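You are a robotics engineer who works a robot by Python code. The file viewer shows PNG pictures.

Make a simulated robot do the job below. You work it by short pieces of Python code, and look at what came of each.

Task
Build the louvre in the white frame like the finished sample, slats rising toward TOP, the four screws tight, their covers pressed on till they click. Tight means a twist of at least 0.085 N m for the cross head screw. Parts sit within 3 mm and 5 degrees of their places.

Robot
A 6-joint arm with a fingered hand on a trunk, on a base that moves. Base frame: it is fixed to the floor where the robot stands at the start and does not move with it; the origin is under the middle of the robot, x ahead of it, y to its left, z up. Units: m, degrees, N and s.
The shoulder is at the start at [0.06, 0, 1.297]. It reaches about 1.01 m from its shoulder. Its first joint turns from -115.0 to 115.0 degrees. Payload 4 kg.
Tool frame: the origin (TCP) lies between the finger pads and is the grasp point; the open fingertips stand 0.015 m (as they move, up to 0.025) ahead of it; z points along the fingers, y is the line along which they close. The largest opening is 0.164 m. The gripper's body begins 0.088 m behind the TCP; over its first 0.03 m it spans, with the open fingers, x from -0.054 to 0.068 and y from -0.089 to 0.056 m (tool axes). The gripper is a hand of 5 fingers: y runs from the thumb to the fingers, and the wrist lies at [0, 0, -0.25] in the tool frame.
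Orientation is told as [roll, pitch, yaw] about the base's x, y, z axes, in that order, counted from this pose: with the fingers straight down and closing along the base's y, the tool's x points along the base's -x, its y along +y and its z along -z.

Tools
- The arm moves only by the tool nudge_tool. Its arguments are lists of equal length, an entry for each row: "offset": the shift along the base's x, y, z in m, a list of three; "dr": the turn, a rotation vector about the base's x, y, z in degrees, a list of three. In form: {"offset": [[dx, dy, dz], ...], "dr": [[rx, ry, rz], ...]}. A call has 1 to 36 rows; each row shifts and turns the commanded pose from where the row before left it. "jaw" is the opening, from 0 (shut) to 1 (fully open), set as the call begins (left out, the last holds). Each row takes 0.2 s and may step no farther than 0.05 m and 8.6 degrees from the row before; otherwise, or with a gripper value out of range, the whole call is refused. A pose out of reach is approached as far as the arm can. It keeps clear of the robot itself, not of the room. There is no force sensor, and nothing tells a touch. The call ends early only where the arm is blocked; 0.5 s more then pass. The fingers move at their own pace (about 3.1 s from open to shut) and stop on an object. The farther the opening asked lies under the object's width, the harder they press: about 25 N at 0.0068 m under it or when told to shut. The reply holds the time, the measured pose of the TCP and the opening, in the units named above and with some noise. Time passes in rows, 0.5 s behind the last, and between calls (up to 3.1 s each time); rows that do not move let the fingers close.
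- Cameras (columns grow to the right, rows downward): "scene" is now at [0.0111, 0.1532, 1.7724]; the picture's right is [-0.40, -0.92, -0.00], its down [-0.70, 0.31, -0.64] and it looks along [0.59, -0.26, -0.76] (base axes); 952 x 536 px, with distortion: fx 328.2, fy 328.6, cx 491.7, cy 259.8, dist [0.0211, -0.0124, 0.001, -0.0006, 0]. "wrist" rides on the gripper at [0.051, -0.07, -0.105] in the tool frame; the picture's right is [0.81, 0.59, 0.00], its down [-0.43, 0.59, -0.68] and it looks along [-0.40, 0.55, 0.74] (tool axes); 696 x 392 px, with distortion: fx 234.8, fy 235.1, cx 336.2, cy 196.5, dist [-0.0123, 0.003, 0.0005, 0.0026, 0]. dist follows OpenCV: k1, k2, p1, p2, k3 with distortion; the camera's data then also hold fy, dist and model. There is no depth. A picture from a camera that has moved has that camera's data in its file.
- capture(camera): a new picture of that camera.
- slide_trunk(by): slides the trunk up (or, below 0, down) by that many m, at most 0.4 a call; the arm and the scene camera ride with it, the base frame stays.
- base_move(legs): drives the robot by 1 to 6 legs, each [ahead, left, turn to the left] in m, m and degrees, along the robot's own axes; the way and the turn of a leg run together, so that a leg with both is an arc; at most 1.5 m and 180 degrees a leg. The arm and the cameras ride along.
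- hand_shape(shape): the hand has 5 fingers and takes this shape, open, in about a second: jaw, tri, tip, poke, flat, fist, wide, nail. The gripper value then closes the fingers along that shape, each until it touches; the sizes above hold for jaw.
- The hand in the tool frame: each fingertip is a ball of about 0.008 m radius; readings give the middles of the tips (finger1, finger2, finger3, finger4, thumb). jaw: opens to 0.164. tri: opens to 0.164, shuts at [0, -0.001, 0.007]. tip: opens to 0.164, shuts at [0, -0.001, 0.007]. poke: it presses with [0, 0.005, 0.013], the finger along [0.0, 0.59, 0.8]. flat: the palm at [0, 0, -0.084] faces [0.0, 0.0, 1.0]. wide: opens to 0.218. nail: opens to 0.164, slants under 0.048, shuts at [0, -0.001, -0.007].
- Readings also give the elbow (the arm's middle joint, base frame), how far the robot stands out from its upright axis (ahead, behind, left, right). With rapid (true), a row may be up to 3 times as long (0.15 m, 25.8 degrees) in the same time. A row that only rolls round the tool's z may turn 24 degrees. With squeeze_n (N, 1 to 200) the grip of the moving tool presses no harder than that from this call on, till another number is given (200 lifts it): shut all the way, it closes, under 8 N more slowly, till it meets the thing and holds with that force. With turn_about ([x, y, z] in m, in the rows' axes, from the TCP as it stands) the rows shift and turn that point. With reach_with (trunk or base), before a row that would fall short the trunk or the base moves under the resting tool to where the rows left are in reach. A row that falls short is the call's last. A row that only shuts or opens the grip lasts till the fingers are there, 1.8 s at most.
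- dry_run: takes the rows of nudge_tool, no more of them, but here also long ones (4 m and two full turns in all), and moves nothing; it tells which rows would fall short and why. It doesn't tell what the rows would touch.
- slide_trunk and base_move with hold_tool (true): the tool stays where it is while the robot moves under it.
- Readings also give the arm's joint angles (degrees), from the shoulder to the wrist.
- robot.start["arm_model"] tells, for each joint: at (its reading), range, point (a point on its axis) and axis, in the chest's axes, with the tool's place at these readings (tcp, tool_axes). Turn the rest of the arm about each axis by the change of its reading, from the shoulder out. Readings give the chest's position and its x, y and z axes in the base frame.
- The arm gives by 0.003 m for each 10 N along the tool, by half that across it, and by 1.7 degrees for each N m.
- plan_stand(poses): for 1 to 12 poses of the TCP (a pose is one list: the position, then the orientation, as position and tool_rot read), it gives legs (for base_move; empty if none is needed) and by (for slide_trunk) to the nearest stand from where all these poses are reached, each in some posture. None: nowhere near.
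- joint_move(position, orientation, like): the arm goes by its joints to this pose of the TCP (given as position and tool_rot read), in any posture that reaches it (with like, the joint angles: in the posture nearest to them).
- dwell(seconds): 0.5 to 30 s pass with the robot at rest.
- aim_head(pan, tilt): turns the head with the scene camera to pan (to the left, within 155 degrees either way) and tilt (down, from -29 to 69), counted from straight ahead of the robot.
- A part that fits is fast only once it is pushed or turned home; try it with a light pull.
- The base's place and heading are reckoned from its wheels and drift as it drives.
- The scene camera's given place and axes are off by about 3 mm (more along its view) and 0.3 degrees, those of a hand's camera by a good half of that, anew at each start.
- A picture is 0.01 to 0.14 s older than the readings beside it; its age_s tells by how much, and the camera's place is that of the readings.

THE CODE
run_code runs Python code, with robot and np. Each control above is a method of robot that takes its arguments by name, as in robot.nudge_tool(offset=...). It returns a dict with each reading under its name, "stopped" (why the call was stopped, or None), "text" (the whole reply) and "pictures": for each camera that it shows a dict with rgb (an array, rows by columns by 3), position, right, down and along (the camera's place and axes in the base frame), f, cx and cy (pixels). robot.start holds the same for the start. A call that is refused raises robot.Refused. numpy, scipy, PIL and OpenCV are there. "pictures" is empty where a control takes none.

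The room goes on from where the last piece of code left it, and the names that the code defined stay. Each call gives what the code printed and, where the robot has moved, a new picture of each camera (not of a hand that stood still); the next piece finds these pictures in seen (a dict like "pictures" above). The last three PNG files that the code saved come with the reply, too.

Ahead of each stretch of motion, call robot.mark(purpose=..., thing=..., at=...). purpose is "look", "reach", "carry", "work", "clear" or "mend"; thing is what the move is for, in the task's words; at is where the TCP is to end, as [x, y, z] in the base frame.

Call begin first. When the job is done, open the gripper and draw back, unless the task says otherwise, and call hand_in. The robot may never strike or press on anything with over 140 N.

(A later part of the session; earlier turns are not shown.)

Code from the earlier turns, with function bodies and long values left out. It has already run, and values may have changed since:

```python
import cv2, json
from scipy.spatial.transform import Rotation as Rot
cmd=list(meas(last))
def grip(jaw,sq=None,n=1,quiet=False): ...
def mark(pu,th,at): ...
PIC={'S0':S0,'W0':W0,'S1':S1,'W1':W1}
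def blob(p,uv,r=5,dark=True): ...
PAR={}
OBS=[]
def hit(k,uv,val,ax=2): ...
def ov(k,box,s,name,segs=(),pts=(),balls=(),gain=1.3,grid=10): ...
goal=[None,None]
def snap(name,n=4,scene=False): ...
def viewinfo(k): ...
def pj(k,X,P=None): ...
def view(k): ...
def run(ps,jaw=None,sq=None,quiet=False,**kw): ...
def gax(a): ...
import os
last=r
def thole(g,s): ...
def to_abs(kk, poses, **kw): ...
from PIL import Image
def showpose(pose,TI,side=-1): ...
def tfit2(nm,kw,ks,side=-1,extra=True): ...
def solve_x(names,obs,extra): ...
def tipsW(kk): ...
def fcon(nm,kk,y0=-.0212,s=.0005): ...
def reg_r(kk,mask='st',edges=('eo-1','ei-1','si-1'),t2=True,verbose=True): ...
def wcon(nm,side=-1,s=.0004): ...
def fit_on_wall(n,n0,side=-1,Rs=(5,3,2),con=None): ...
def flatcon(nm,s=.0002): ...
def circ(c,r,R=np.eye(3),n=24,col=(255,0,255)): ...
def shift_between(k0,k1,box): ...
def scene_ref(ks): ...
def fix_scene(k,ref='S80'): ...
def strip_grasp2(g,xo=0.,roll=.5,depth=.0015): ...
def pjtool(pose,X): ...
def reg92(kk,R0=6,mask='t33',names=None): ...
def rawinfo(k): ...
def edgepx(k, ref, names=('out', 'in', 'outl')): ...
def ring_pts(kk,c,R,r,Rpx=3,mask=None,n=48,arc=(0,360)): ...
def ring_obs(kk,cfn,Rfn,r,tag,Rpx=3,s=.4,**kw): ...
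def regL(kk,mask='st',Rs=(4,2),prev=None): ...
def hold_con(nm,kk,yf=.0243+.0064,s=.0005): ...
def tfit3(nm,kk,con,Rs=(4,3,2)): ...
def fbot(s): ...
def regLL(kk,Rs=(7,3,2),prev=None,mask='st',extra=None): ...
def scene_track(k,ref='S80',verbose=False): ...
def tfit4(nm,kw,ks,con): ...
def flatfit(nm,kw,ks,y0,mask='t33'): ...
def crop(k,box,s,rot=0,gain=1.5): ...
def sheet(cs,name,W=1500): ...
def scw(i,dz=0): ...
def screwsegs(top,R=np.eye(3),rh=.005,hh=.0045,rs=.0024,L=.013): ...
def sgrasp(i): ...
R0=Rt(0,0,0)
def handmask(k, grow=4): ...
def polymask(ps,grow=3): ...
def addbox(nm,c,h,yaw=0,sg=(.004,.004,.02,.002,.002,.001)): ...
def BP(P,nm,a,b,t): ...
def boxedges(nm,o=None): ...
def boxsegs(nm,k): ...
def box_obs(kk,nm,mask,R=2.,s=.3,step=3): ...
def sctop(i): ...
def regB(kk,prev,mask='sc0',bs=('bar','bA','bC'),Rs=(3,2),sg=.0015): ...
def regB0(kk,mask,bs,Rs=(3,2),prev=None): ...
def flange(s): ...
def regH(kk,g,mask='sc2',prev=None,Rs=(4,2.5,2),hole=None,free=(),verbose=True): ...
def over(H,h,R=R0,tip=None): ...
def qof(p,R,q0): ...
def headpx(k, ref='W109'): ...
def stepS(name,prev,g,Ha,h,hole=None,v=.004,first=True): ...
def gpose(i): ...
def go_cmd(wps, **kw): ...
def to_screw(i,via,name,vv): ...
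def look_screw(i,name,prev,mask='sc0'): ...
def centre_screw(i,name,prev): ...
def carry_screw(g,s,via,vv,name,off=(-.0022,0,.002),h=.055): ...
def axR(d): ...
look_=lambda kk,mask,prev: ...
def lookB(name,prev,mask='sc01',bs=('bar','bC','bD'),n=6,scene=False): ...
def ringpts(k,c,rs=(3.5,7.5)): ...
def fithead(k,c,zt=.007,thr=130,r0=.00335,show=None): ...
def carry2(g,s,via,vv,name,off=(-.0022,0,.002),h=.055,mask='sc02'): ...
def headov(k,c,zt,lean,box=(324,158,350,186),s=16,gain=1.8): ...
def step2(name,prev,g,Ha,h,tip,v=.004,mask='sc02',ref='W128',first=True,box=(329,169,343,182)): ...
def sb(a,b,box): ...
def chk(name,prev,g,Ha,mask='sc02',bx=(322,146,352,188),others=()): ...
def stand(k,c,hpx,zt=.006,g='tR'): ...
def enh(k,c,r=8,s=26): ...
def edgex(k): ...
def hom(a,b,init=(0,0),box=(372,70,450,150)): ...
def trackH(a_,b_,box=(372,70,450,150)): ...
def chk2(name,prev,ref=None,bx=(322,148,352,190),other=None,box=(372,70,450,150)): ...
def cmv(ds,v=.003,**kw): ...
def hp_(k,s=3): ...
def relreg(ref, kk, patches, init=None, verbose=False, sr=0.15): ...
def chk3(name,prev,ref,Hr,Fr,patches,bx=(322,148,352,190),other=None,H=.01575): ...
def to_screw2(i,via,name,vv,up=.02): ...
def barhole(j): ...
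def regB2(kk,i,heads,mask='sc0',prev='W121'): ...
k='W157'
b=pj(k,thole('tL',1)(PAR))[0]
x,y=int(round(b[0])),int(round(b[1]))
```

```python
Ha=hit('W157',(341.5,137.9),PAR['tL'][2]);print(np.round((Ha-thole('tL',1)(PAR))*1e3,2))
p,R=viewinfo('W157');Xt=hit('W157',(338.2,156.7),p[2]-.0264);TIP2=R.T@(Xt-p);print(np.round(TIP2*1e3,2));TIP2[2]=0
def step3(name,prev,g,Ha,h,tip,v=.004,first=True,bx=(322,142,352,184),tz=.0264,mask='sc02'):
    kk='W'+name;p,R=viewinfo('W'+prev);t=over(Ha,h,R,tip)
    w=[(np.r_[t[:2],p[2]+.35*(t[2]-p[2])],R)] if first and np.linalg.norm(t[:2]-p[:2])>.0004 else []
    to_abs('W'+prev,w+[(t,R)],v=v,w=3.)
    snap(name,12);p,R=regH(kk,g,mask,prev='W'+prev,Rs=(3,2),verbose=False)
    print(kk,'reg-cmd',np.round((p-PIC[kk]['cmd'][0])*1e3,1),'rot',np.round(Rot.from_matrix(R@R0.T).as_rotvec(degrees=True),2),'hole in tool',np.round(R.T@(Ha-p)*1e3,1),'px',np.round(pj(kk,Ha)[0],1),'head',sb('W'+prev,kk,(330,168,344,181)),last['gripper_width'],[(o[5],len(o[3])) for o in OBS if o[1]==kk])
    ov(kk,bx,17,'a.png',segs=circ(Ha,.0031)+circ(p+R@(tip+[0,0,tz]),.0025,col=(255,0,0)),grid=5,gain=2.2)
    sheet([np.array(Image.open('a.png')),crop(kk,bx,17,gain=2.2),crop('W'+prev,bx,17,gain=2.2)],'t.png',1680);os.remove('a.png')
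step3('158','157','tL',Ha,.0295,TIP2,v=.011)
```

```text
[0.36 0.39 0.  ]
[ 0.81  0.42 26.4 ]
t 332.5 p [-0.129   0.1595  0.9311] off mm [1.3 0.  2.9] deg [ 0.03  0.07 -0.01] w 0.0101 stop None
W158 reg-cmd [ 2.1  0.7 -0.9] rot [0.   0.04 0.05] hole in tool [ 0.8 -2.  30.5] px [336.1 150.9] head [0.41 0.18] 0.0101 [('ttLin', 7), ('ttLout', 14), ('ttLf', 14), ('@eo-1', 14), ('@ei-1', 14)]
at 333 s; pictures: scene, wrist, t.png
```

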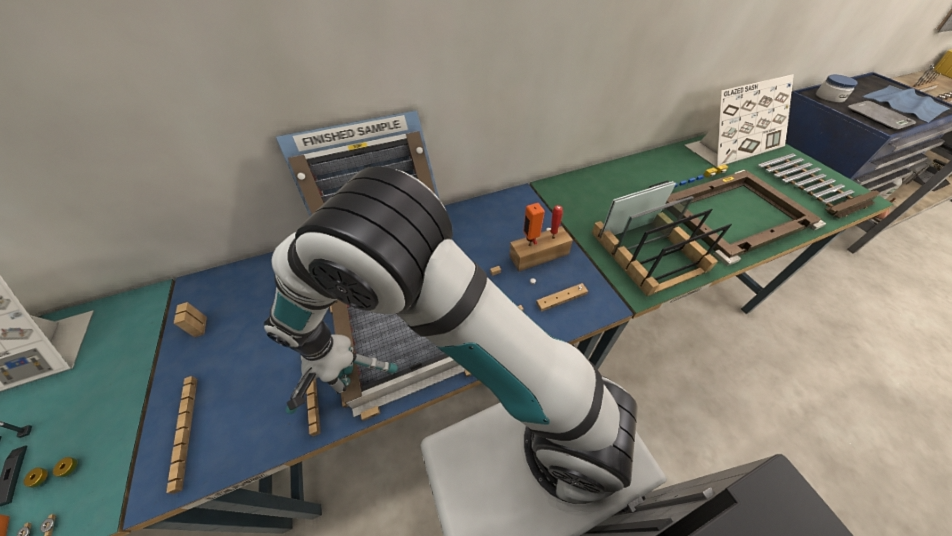

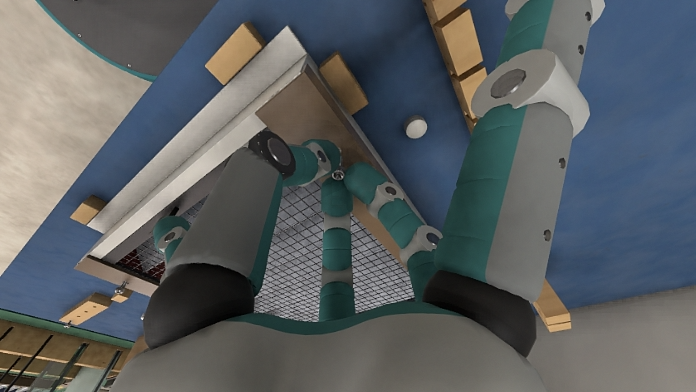

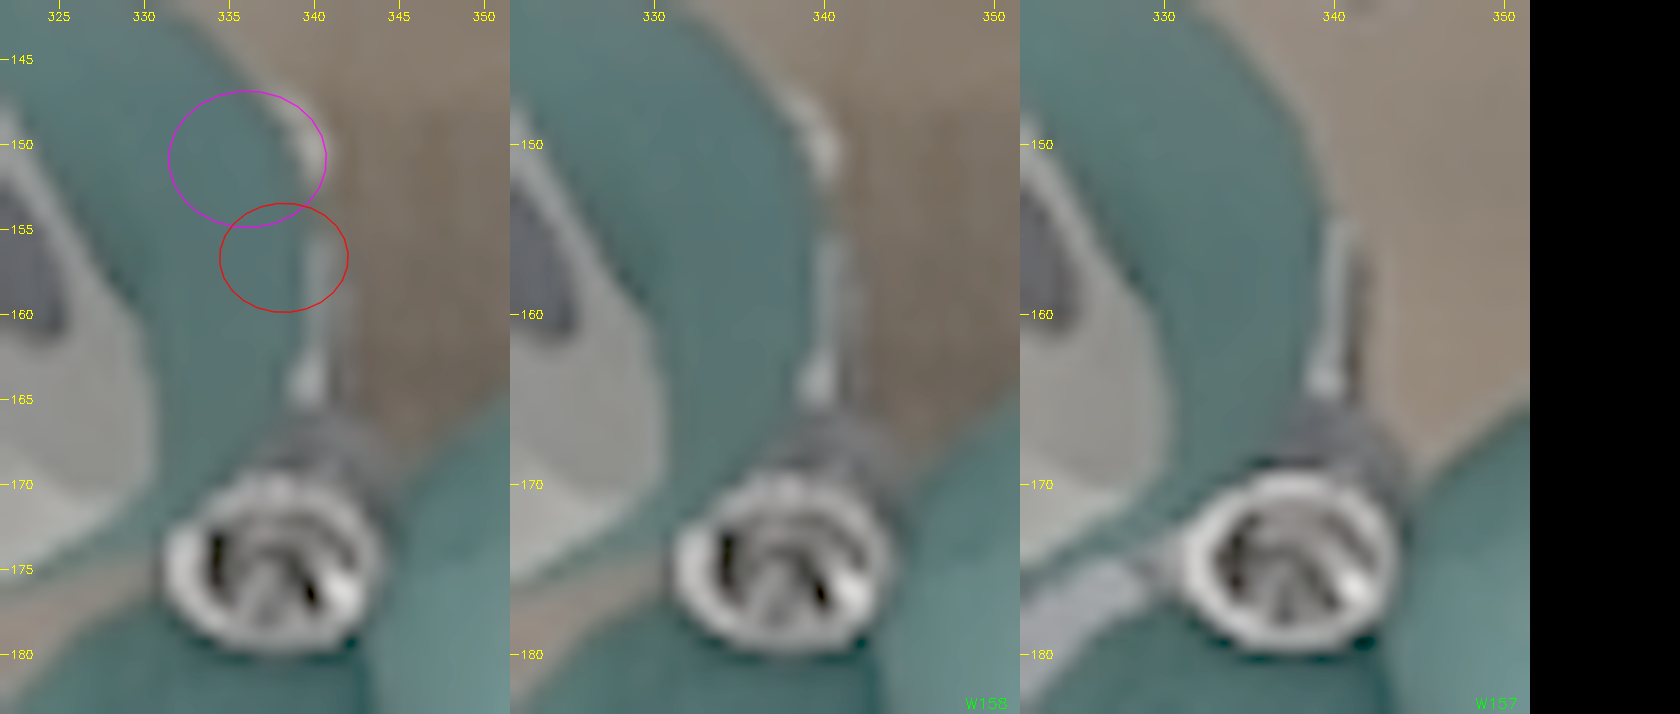

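```python
p,R=viewinfo('W158');Xt=hit('W158',(338.4,157.2),p[2]-.0264);TIP2=R.T@(Xt-p);print(np.round(TIP2*1e3,2));TIP2[2]=0
Ha=hit('W158',(336.2,150.6),PAR['tL'][2])
step3('159','158','tL',Ha,.0277,TIP2+[0,.0004,0],v=.004)
```

```text
[ 0.69  0.81 26.4 ]
t 333.4 p [-0.1334  0.1594  0.9276] off mm [-2.2 -0.4  1.2] deg [ 0.2   0.08 -0.07] w 0.0091 stop None
W159 reg-cmd [ 1.1 -0.2 -0.8] rot [0.1  0.09 0.04] hole in tool [ 1.6  2.3 27.9] px [340.7 156.8] head [-0.67 -0.7 ] 0.0091 [('ttLout', 14), ('ttLf', 14), ('@eo-1', 14), ('@ei-1', 12)]
at 333 s; pictures: scene, wrist, t.png
```

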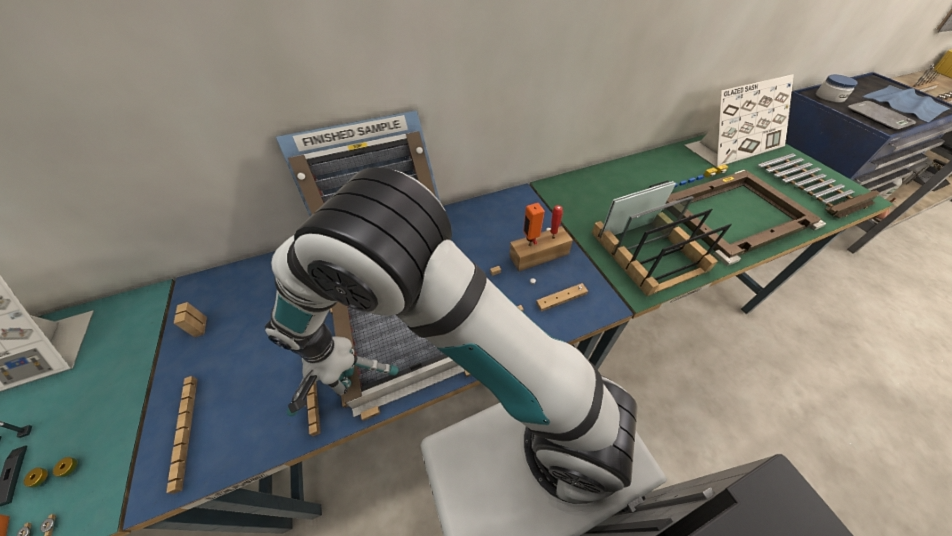

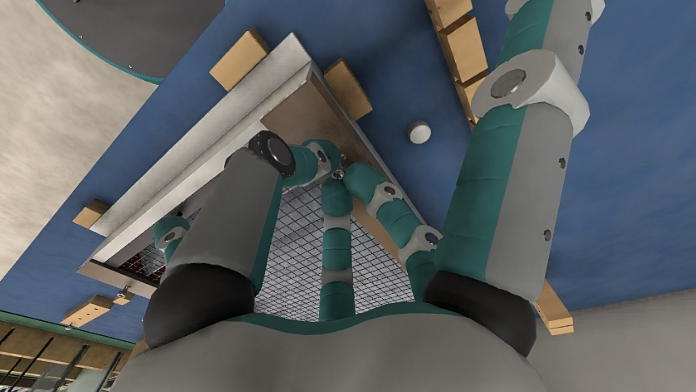

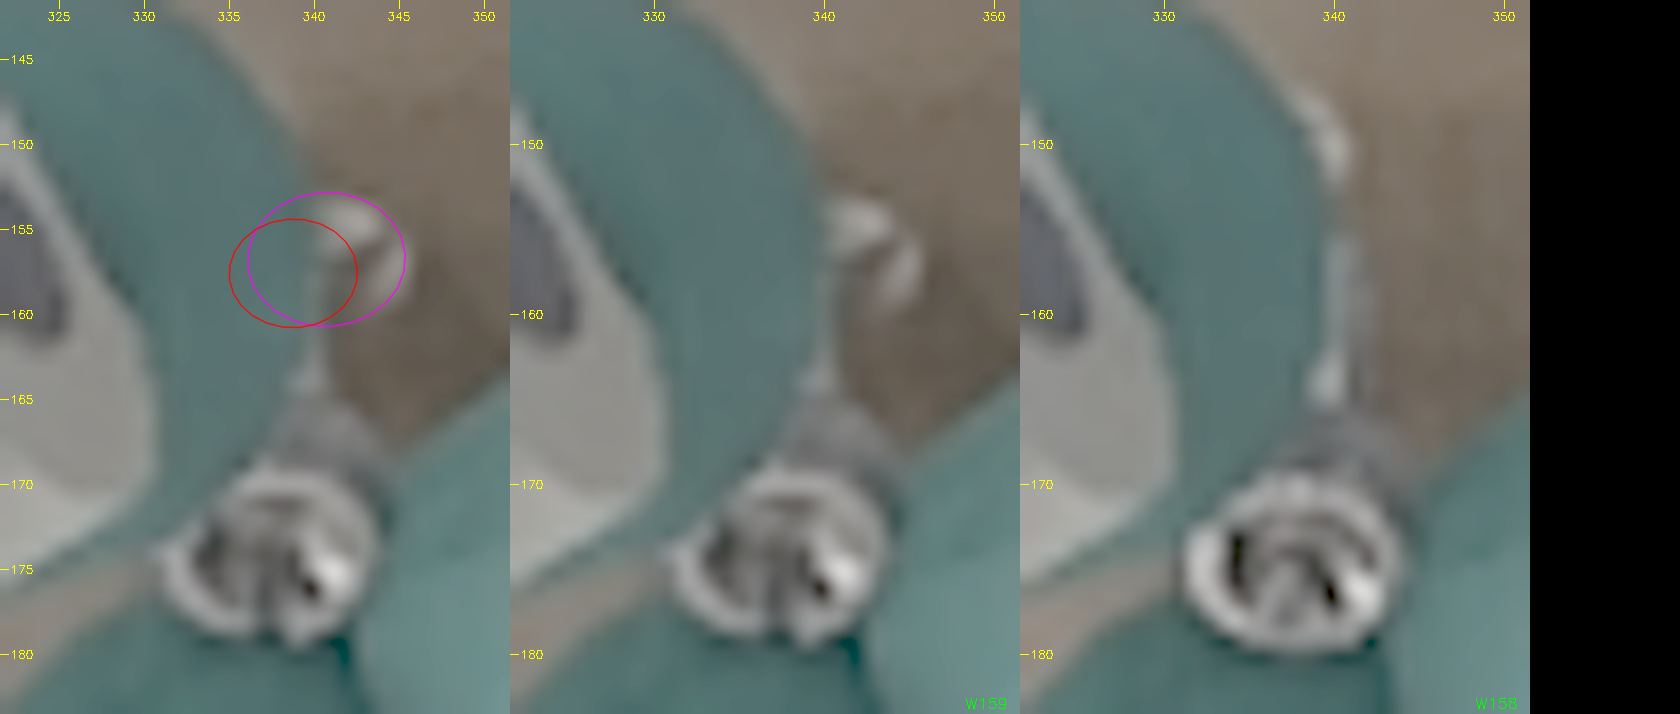

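```python
snap('160',24);view('W160');PAR['vW160']=PAR['vW159'].copy()
def enh2(k,box,s=24,lo=None,hi=None):
    x0,y0,x1,y1=box;a=PIC[k]['rgb'][y0:y1,x0:x1].astype(np.float32);a=cv2.resize(a,None,fx=s,fy=s,interpolation=cv2.INTER_LANCZOS4)
    l,h=np.percentile(a,[.5,97]);a=np.ascontiguousarray((np.clip((a-(lo or l))/((hi or h)-(lo or l)),0,1)*255).astype(np.uint8))
    for x in range(x0+(-x0)%2,x1,2): X=int((x-x0+.5)*s);cv2.line(a,(X,0),(X,6),(255,255,0),1);cv2.putText(a,str(x%100),(X-8,18),0,.38,(255,255,0),1)
    for y in range(y0+(-y0)%2,y1,2): Y=int((y-y0+.5)*s);cv2.line(a,(0,Y),(6,Y),(255,255,0),1);cv2.putText(a,str(y),(8,Y+4),0,.38,(255,255,0),1)
    cv2.putText(a,k,(a.shape[1]-50,a.shape[0]-6),0,.5,(0,255,0),1);return a
sheet([enh2(k,(334,146,350,172),32) for k in('W160','W158','W157')],'t.png',1680)
print(PIC['W160']['rgb'][151:168,338:348,2]);print(PIC['W160']['rgb'][151:168,338:348,0].astype(int)-PIC['W160']['rgb'][151:168,338:348,2])
```

```text
[[41 37 30 29 30 31 30 30 30 30]
 [41 37 30 25 28 30 28 30 30 29]
 [41 38 37 39 36 26 28 30 29 28]
 [42 38 46 62 75 69 39 28 27 26]
 [43 39 42 61 76 80 47 34 26 24]
 [43 40 45 57 49 33 31 50 28 23]
 [43 41 39 34 25 23 44 67 27 18]
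 [45 42 47 33 27 32 55 54 22 19]
 [45 43 43 27 26 34 45 36 20 20]
 [46 44 44 26 26 30 28 20 18 20]
 [47 44 45 27 22 25 24 22 21 22]
 [44 41 49 28 23 24 22 21 20 21]
 [43 46 57 27 21 20 21 19 19 19]
 [44 60 63 34 21 21 22 21 20 21]
 [42 48 46 37 24 19 22 23 23 21]
 [45 50 48 53 49 28 24 26 24 22]
 [47 44 49 56 52 44 30 27 26 34]]
[[-12  -2   9  14  16  17  18  18  18  18]
 [-14  -6   5  12  15  16  17  17  17  17]
 [-15  -9   0   8  13  15  15  16  17  17]
 [-17 -12  -3   6  10  13  13  15  16  16]
 [-18 -13  -6   3   7   9  11  13  15  15]
 [-17 -14  -7   1   6   9   9  12  13  13]
 [-18 -14  -7   1   5   8   9  11  12  12]
 [-18 -14  -7   1   6   9  11  11  11  11]
 [-18 -14  -6   2   7  10  11  11  11  11]
 [-17 -14  -7   3   8  11  11  11  11  11]
 [-18 -13  -5   3   9  11  11  11  11  11]
 [-16 -11  -4   4   9  11  11  11  11  11]
 [-15 -10  -1   7  10  12  12  12  11  12]
 [-13  -7   0   6  10  11  13  12  12  11]
 [-11  -5   1   4   8  11  12  13  12  10]
 [ -8  -4  -1   1   4   7  10  12  10   6]
 [ -6  -2  -1   0   2   4   8   8   6  -1]]
at 333 s; pictures: t.png
```

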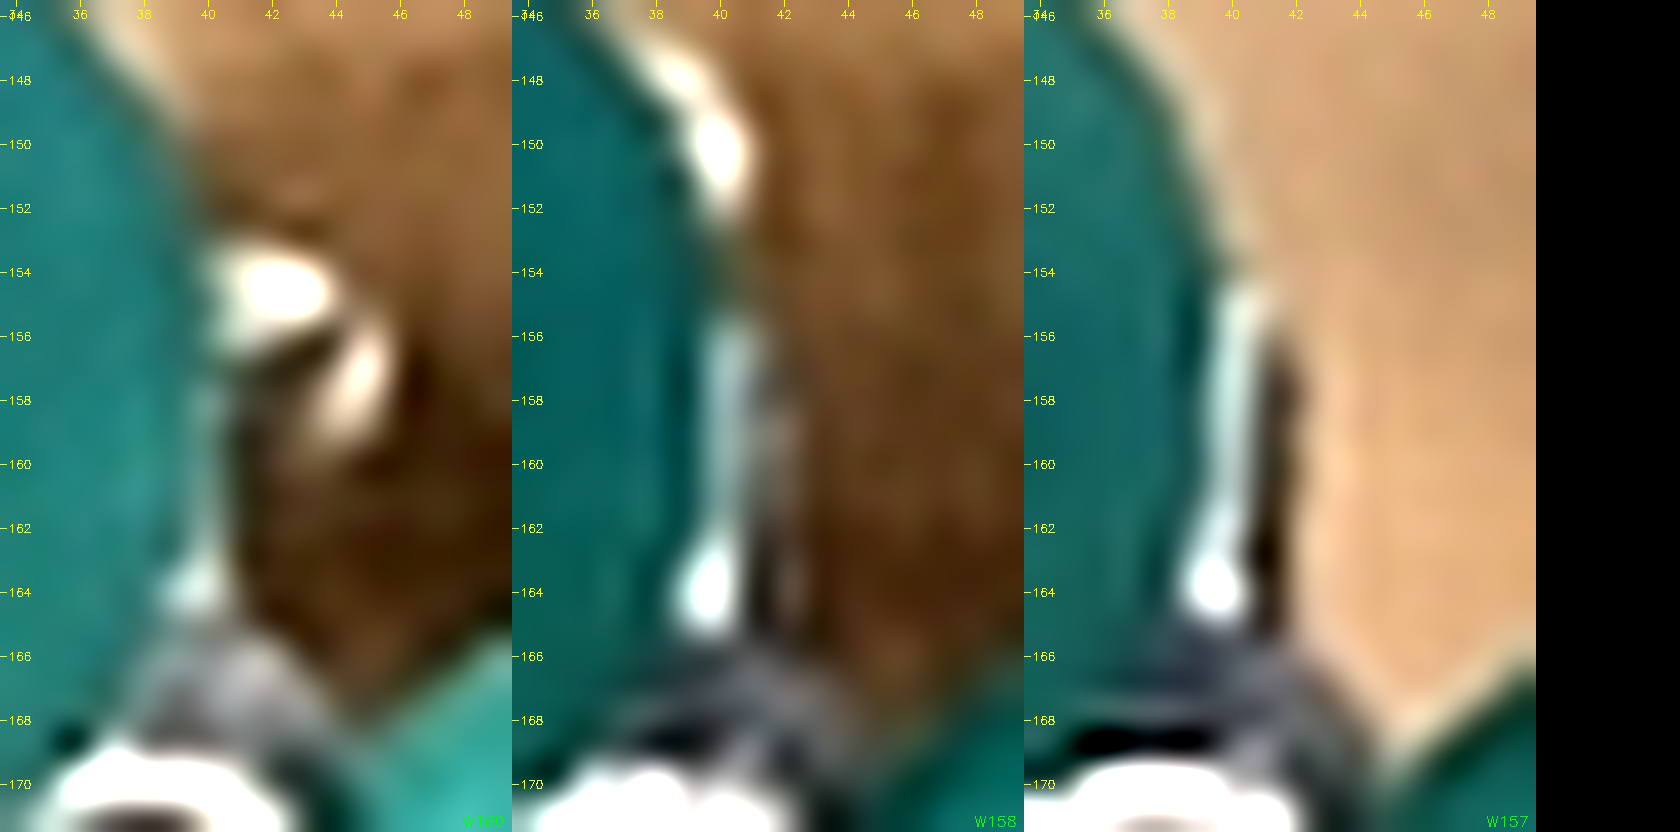

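```python
TIP2=np.array([.0007,.0003,0]);Ha=hit('W159',(340.9,157.0),PAR['tL'][2])
step3('161','159','tL',Ha,.0275,TIP2,v=.003,first=False,tz=.0266)
```

```text
t 334.1 p [-0.1305  0.1592  0.9266] off mm [-0.4 -0.6  0.3] deg [ 0.06  0.   -0.04] w 0.0092 stop None
W161 reg-cmd [ 1.5 -0.5 -0.9] rot [0.04 0.06 0.02] hole in tool [ 1.  -0.  27.3] px [338.  155.4] head [-0.35  0.42] 0.0092 [('ttLout', 14), ('ttLf', 14), ('@eo-1', 14), ('@ei-1', 14)]
at 334 s; pictures: scene, wrist, t.png
```

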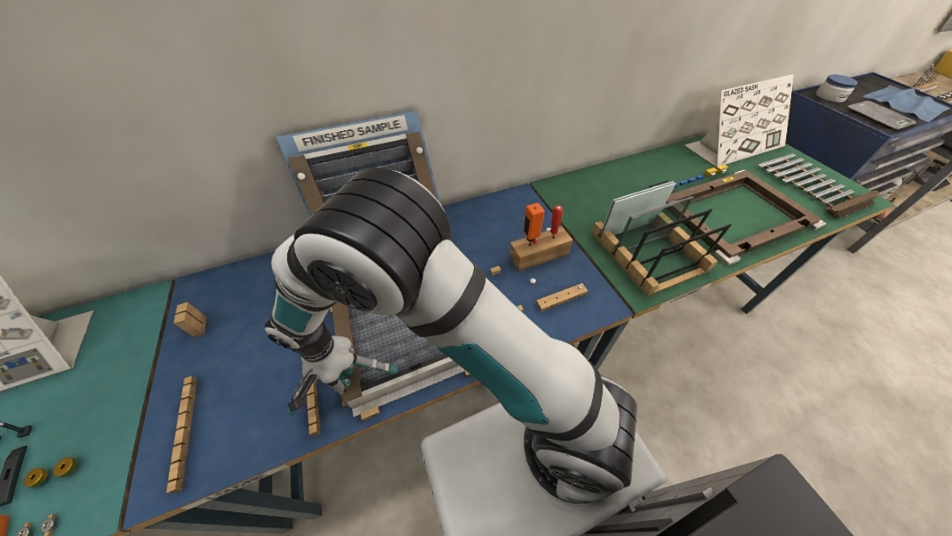

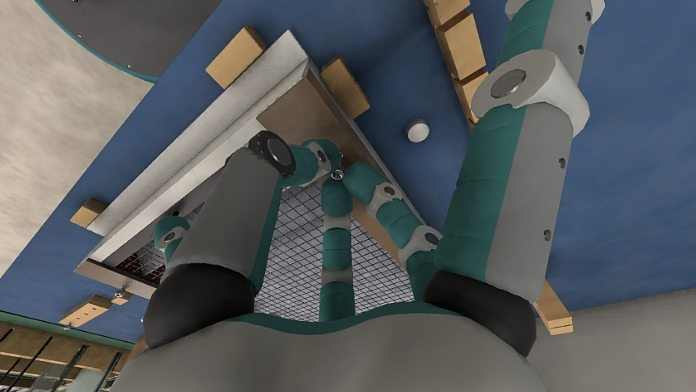

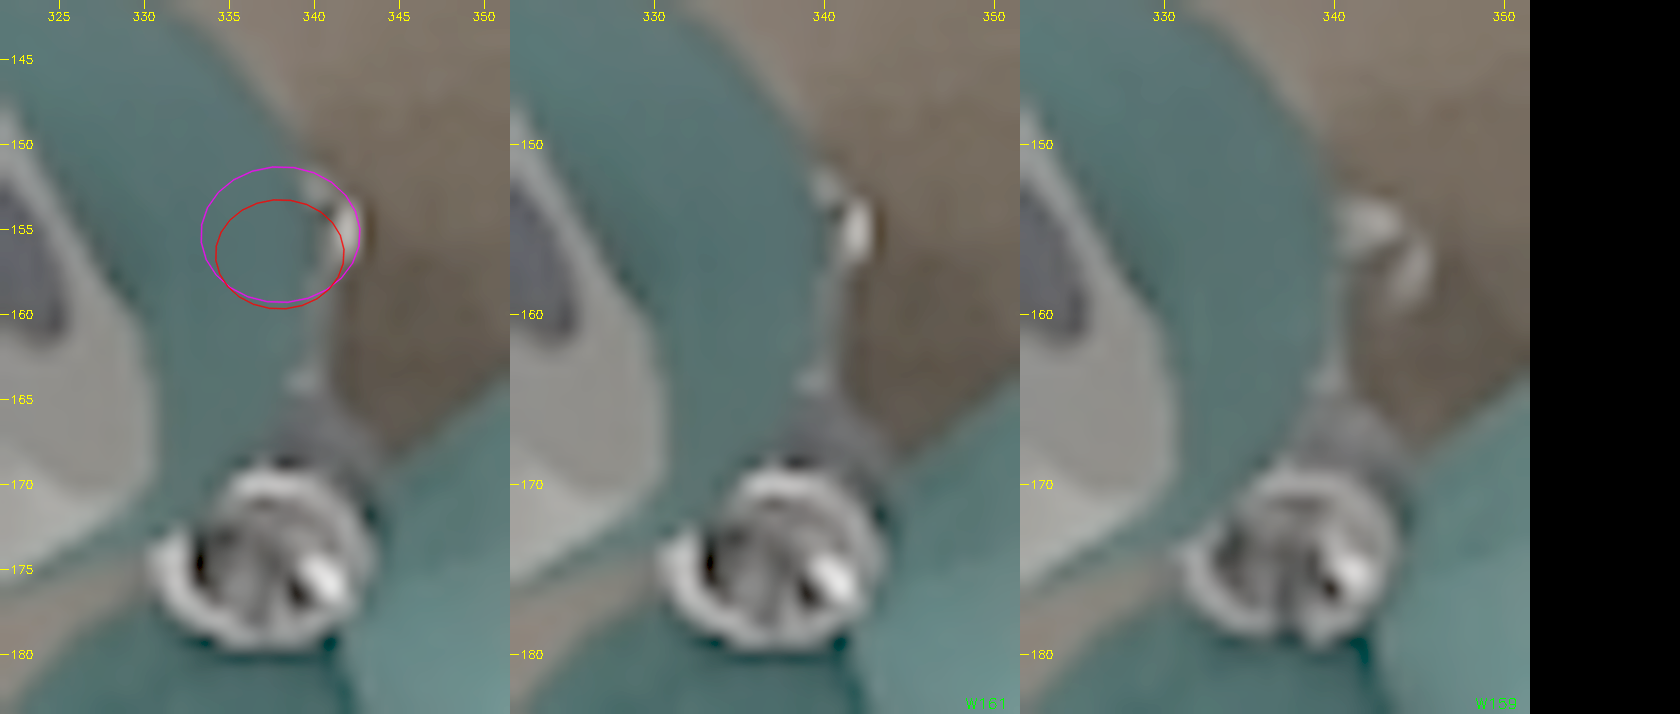

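```python
cmv([(0,.2,-3.6)],v=.003)
def look3(name,prev,g,Ha,tip,tz,bx=(322,142,352,184),mask='sc02'):
    kk='W'+name;snap(name,12);p,R=regH(kk,g,mask,prev='W'+prev,Rs=(3,2),verbose=False)
    print(kk,'t',last['clock'],'reg-cmd',np.round((p-PIC[kk]['cmd'][0])*1e3,1),'hole in tool',np.round(R.T@(Ha-p)*1e3,1),'px',np.round(pj(kk,Ha)[0],1),'head',sb('W'+prev,kk,(330,168,344,181)),last['gripper_width'])
    ov(kk,bx,17,'a.png',segs=circ(Ha,.0031)+circ(Ha+[0,0,.012],.00325,col=(0,255,0)),grid=5,gain=2.2)
    sheet([np.array(Image.open('a.png')),crop(kk,bx,17,gain=2.2),crop('W'+prev,bx,17,gain=2.2)],'t.png',1680);os.remove('a.png');return p,R
look3('162','161','tL',Ha,TIP2,.0265);
```

```text
W162 t 334.8 reg-cmd [ 2.4 -1.7 -9.2] hole in tool [ 1.9 -0.8 15.5] px [338.6 164.2] head [ 0.01 -0.18] 0.0092
at 335 s; pictures: scene, wrist, t.png
```

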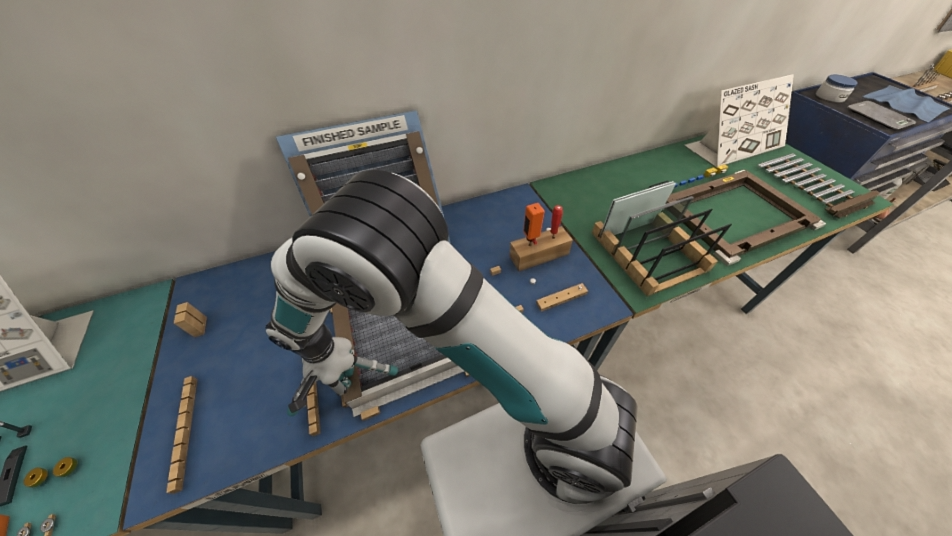

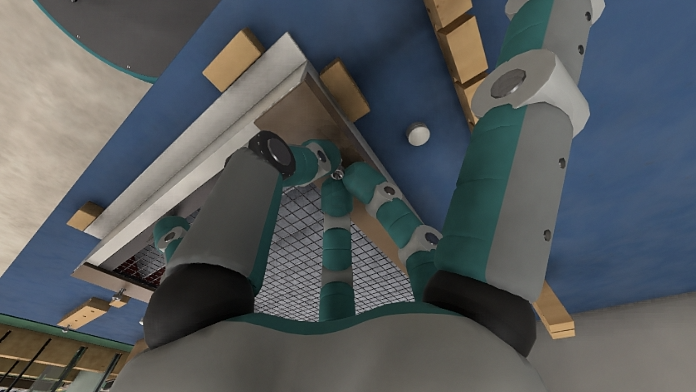

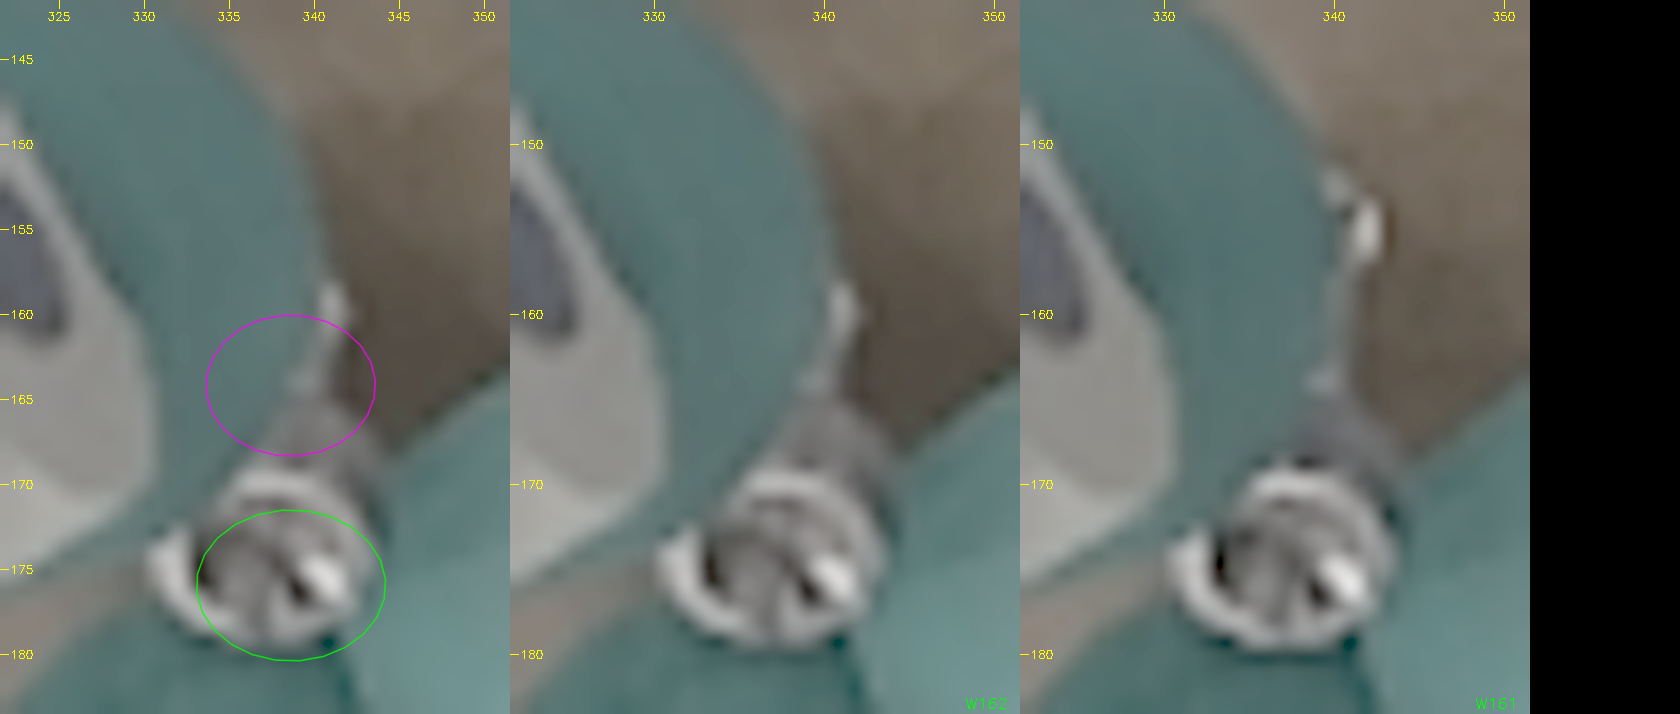

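```python
PNL=[(305,64,12,.897),(290,33,10,.863),(245,32,12,.865),(208,72,12,.865),(338,60,10,.865),(368,108,9,.865),(418,131,14,.854),(445,28,14,.866),(460,62,10,.866),(262,120,8,.897),(295,215,13,.894),(295,250,14,.894),(290,290,14,.894),(372,250,13,.894),(385,285,14,.894),(88,212,16,.865),(82,268,12,.897),(120,297,12,.9)]
PAR['vW162']=PAR['vW161'].copy();Ha=hit('W161',(338.0,155.3),PAR['tL'][2])
p,R,n,rms=relreg('W161','W162',PNL,init='W161');d=(p-viewinfo('W161')[0])*1e3;print(n,rms,np.round(d,2),np.round(pj('W162',Ha)[0],1),np.round(R.T@(Ha-p)*1e3,2))
p1,R1=viewinfo('W161');print(np.round(R1.T@(Ha-p1)*1e3,2))
```

```text
17 0.21 [-0.27  0.71 -4.19] [337.4 159.7] [ 0.29  0.22 23.11]
[ 1.   -0.07 27.31]
at 335 s; pictures: none, as the robot has not moved
```

```python
cmv([(0,-.2,-3.2)],v=.002)
chk3('163','162','W161',Ha,Ha,PNL,H=.012,bx=(322,146,352,188));print(sb('W162','W163',(330,168,344,181)))
```

```text
W163 t 335.7 16 0.27 hole px [336.6 161.2] hole in tool [ 0.18 -0.54 20.53] moved u,v,z [ 0.76  0.1  -2.59] ex,ey 0.52 0.56 reg-cmd [ 2.   0.3 -0.9] w 0.0094
[ 0.05 -0.25]
at 336 s; pictures: scene, wrist, t.png
```

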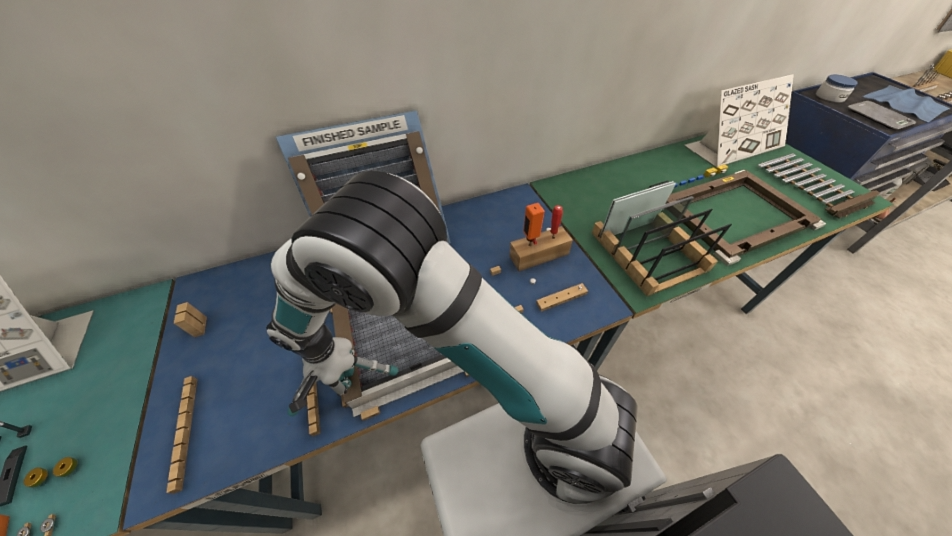

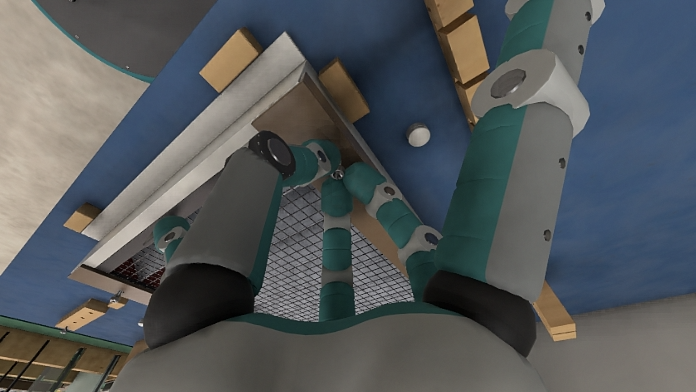

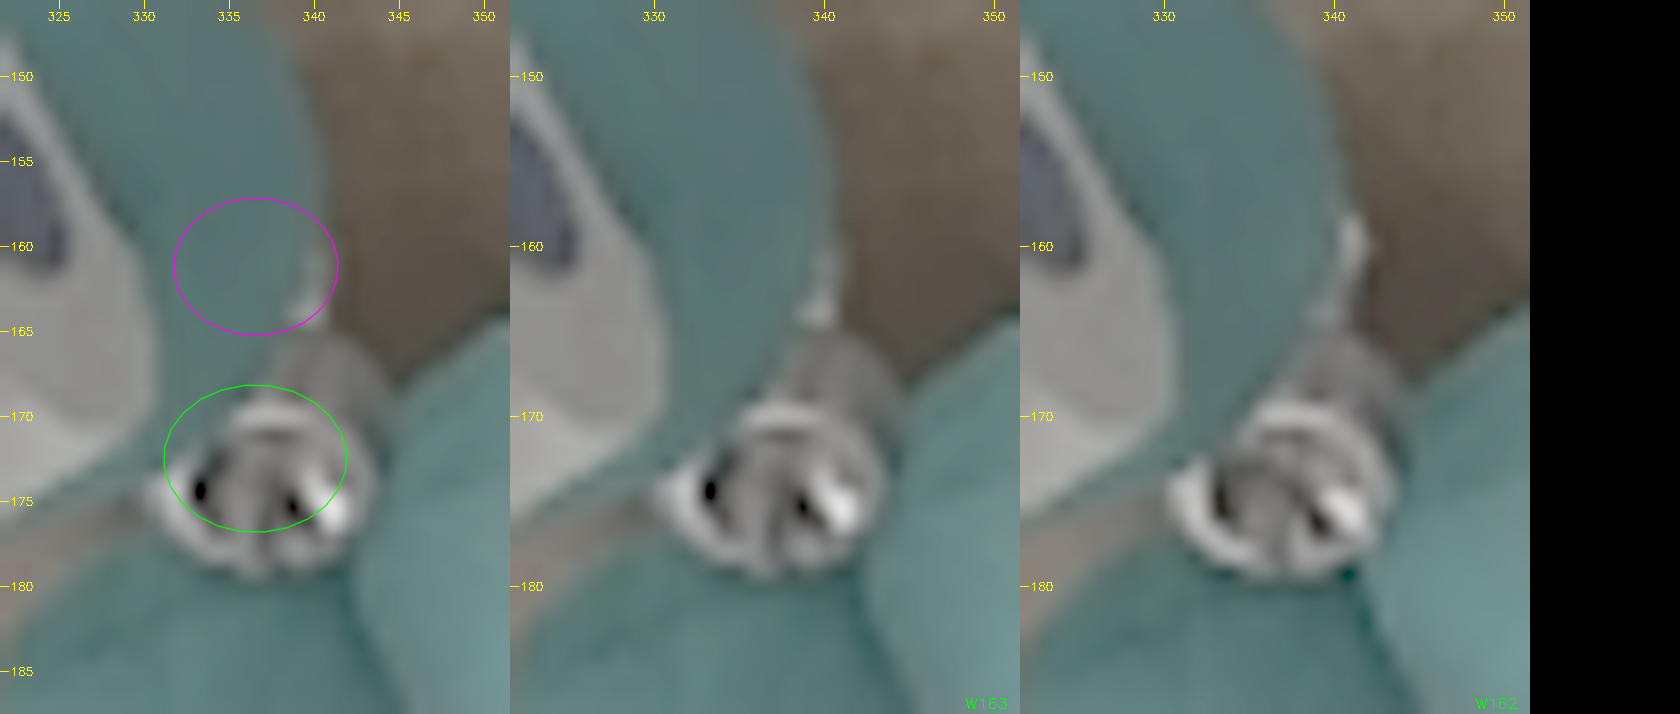

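```python
mark('clear','screw',cmd[0]+[0,0,.008])
c=cmd[0].copy();run([(c,cmd[1].copy())]*2+[(c+[0,0,z],cmd[1].copy()) for z in(.001,.004,.008)],.15,10,True);goal[0]=goal[0]+[0,0,.008]
chk3('164','163','W161',Ha,Ha,PNL,H=.012,bx=(322,140,352,182));
```

```text
W164 t 337.9 17 0.11 hole px [337.4 154.5] hole in tool [ 0.83 -0.52 27.84] moved u,v,z [-0.06 -0.67  7.31] ex,ey -0.58 0.35 reg-cmd [ 1.9 -0.4 -1.6] w 0.0247
at 338 s; pictures: scene, wrist, t.png
```

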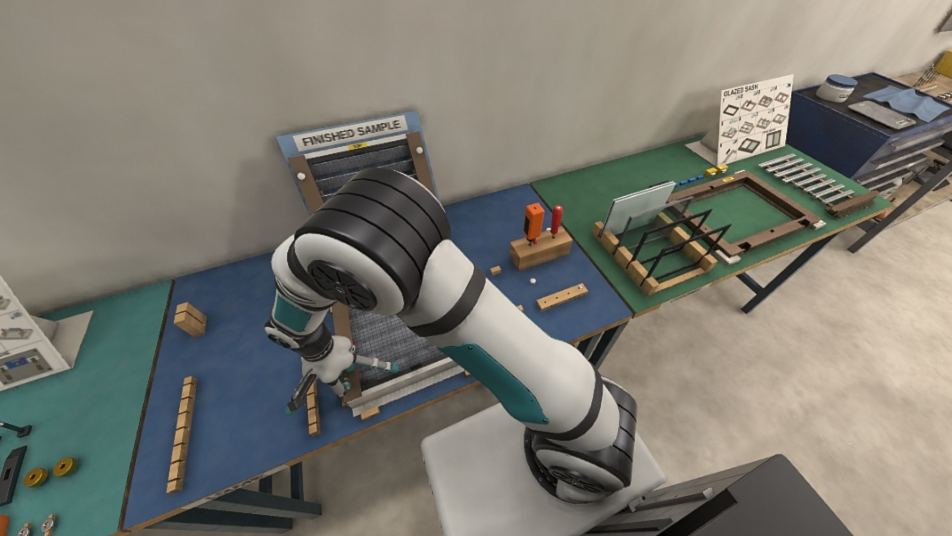

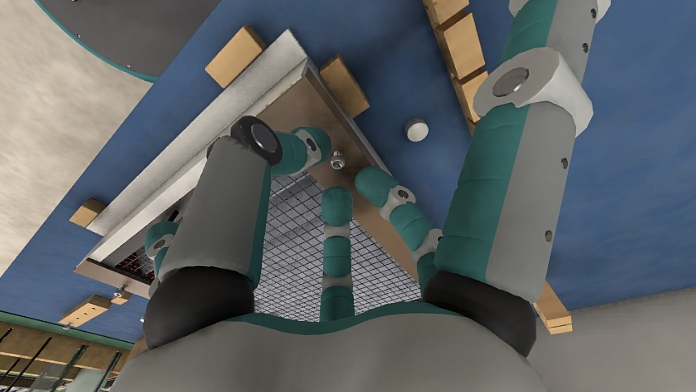

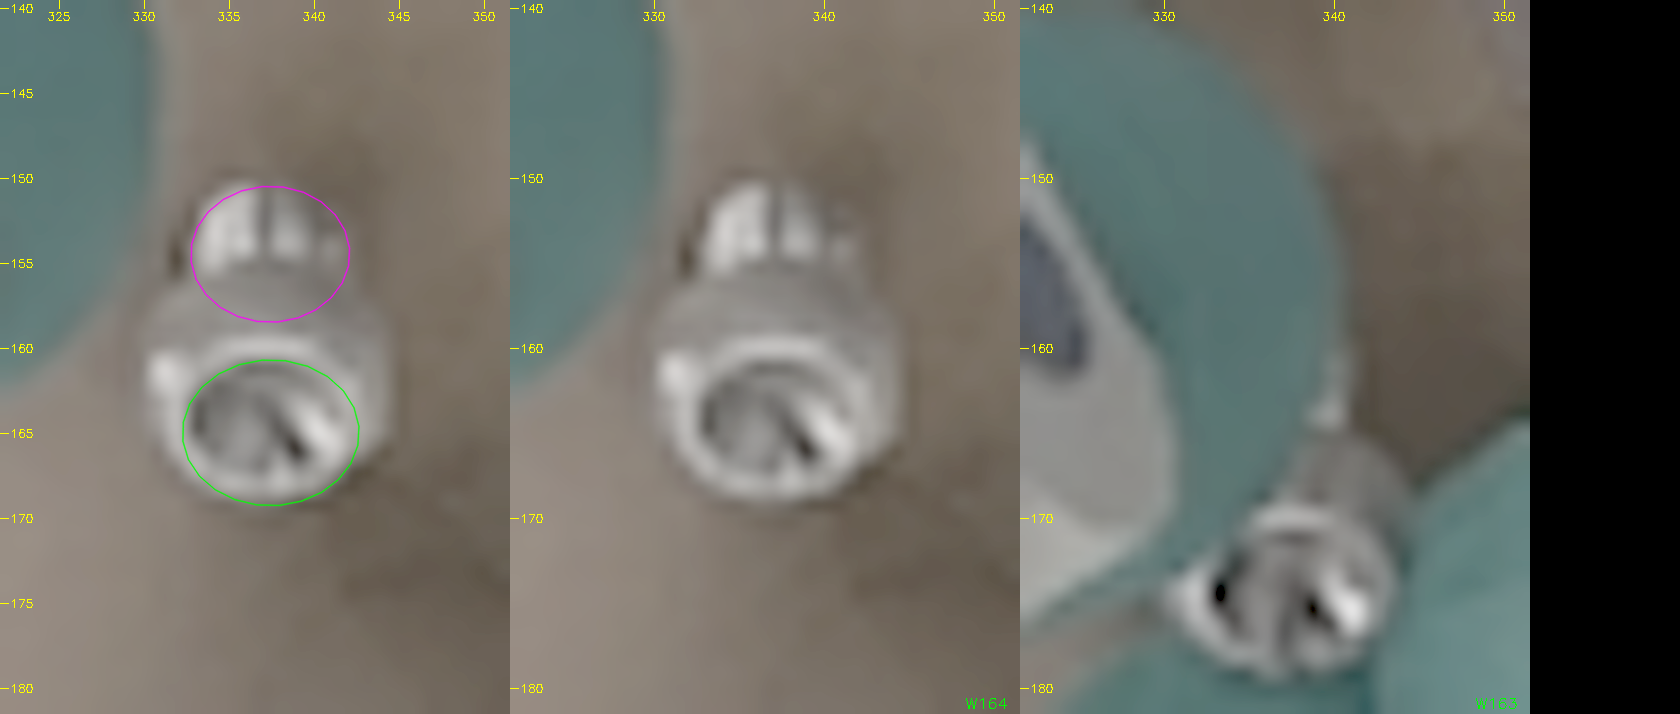

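```python
scene_track('S157')
for uv,z in(((647,292),.85),((641,281),.89),((594,232),.85),((598,224),.89),((632,318),.848),((531,186),.848)): print(uv,np.round(hit('S157',uv,z),3))
to_screw2(3,[(np.array([-.13,.11,.96]),R0)],'165',[.035,.048],up=.008)
```

```text
S157 8 patches, rms 0.045
(647, 292) [-0.193 -0.711  0.85 ]
(641, 281) [-0.17 -0.69  0.89]
(594, 232) [ 0.088 -0.712  0.85 ]
(598, 224) [ 0.086 -0.716  0.89 ]
(632, 318) [-0.248 -0.611  0.848]
(531, 186) [ 0.415 -0.629  0.848]
vW165 [ 1.2 -0.1  0.9 -3.4 -1.   5.3] +- [0.3 0.3 0.3 1.5 1.7 1.1]
W165 bbar 1.3/0.1 | W165 bbar 0.5/0.4 | W165 bbD -0.5/0.1 | W165 bbD -0.9/0.1 | W165 bbD -0.5/0.1
W165 t 342.6 p [-0.1103 -0.5182  0.8865] reg-cmd [ 2.2 -0.2 -0. ] rot [ 0.19 -0.1  -0.18] w 0.0247 [[11.8, 15.8, 5.7], [-12.3, 16.4, 5.7], [0.0, -20.4, 7.0]]
head in tool [ 1.2  1.6 10.7]
at 343 s; pictures: scene, wrist, w.png
```

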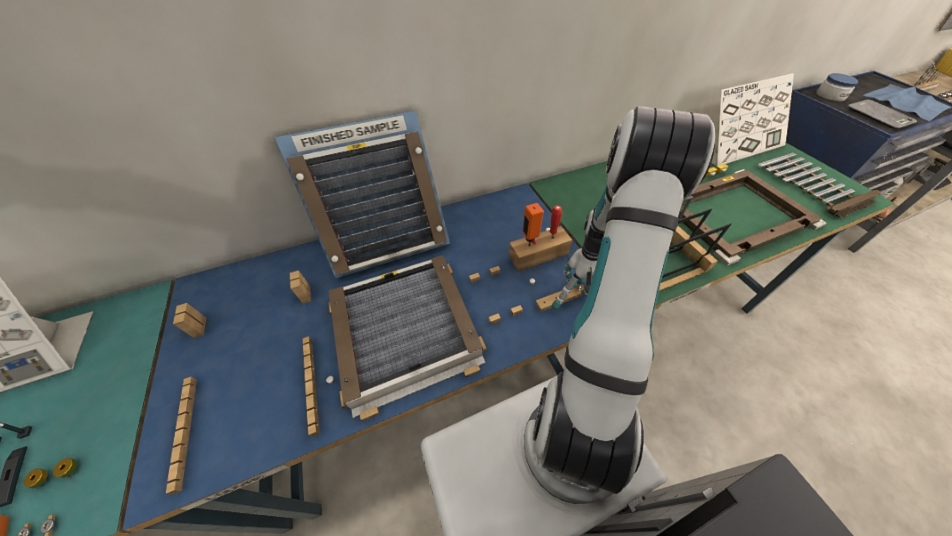

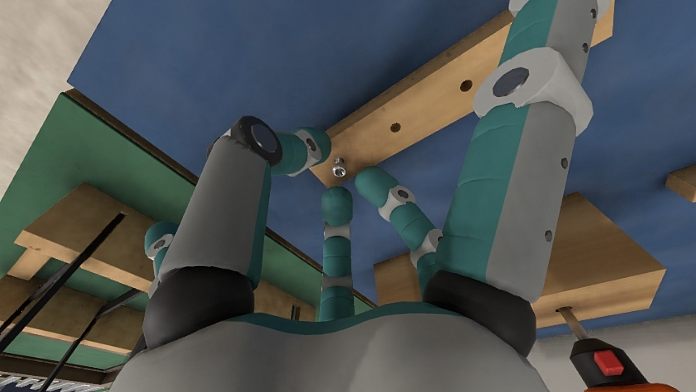

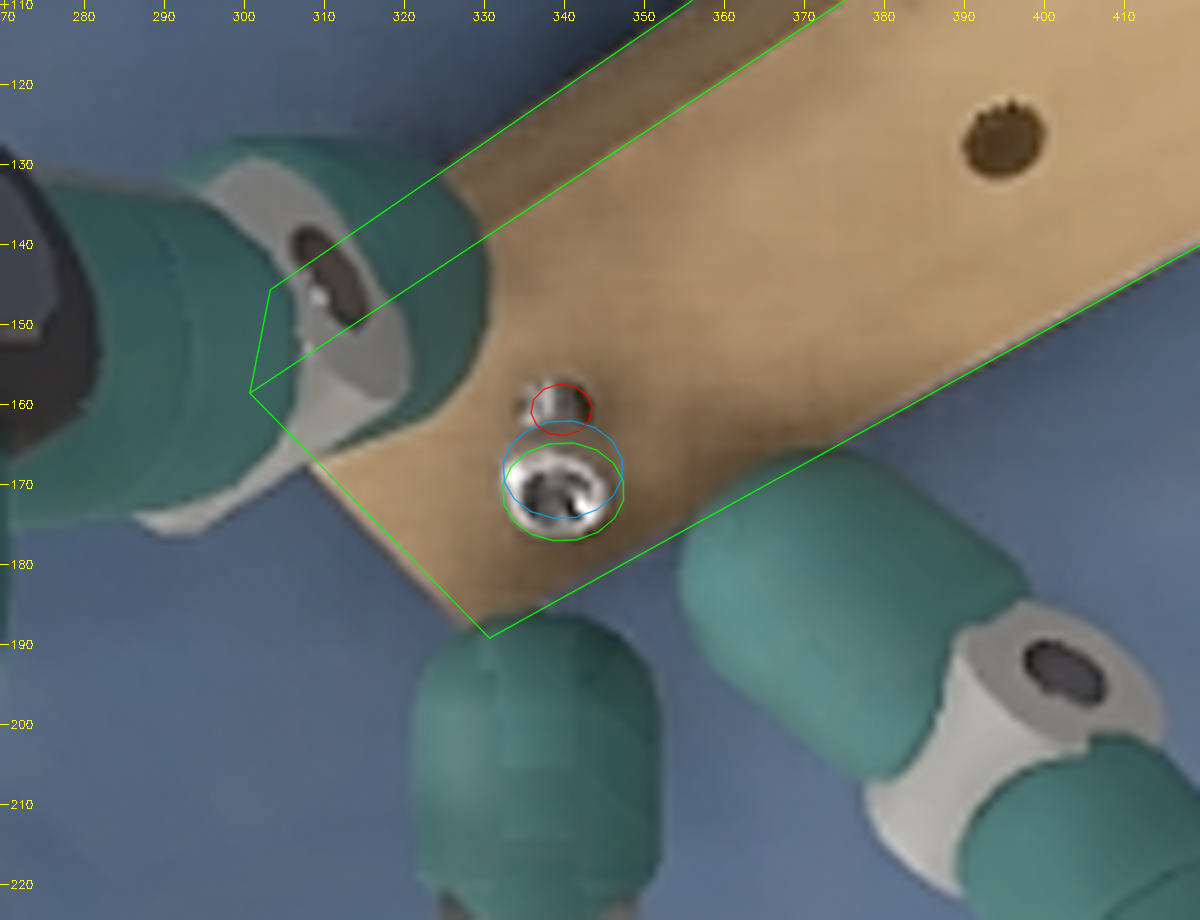

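```python
cmv([(.2,.2,-4.1)],v=.006,jaw=.1,sq=10)
snap('166',6);view('W166')
grip(.04,2,4,quiet=True)
snap('167',8);w_=last['gripper_width'];print(w_,last['fingertips'])
if .008<w_<.0115:
    mark('carry','screw',cmd[0]+[0,0,.012]);cmv([(0,0,12)],v=.007)
snap('168',12);view('W168');print(last['gripper_width'],sb('W167','W168',(329,168,344,181)))
sheet([crop(k,(322,146,352,186),18,gain=1.8) for k in('W166','W167','W168')],'t.png',1680)
```

```text
0.0089 [[0.1061, -0.0343, -0.0039], [0.0079, 0.0092, 0.0055], [-0.0076, 0.0091, 0.0061], [-0.1057, -0.035, -0.0065], [-0.0001, -0.0112, 0.0066]]
0.0084 [-0.14 -0.05]
at 346 s; pictures: scene, wrist, t.png
```

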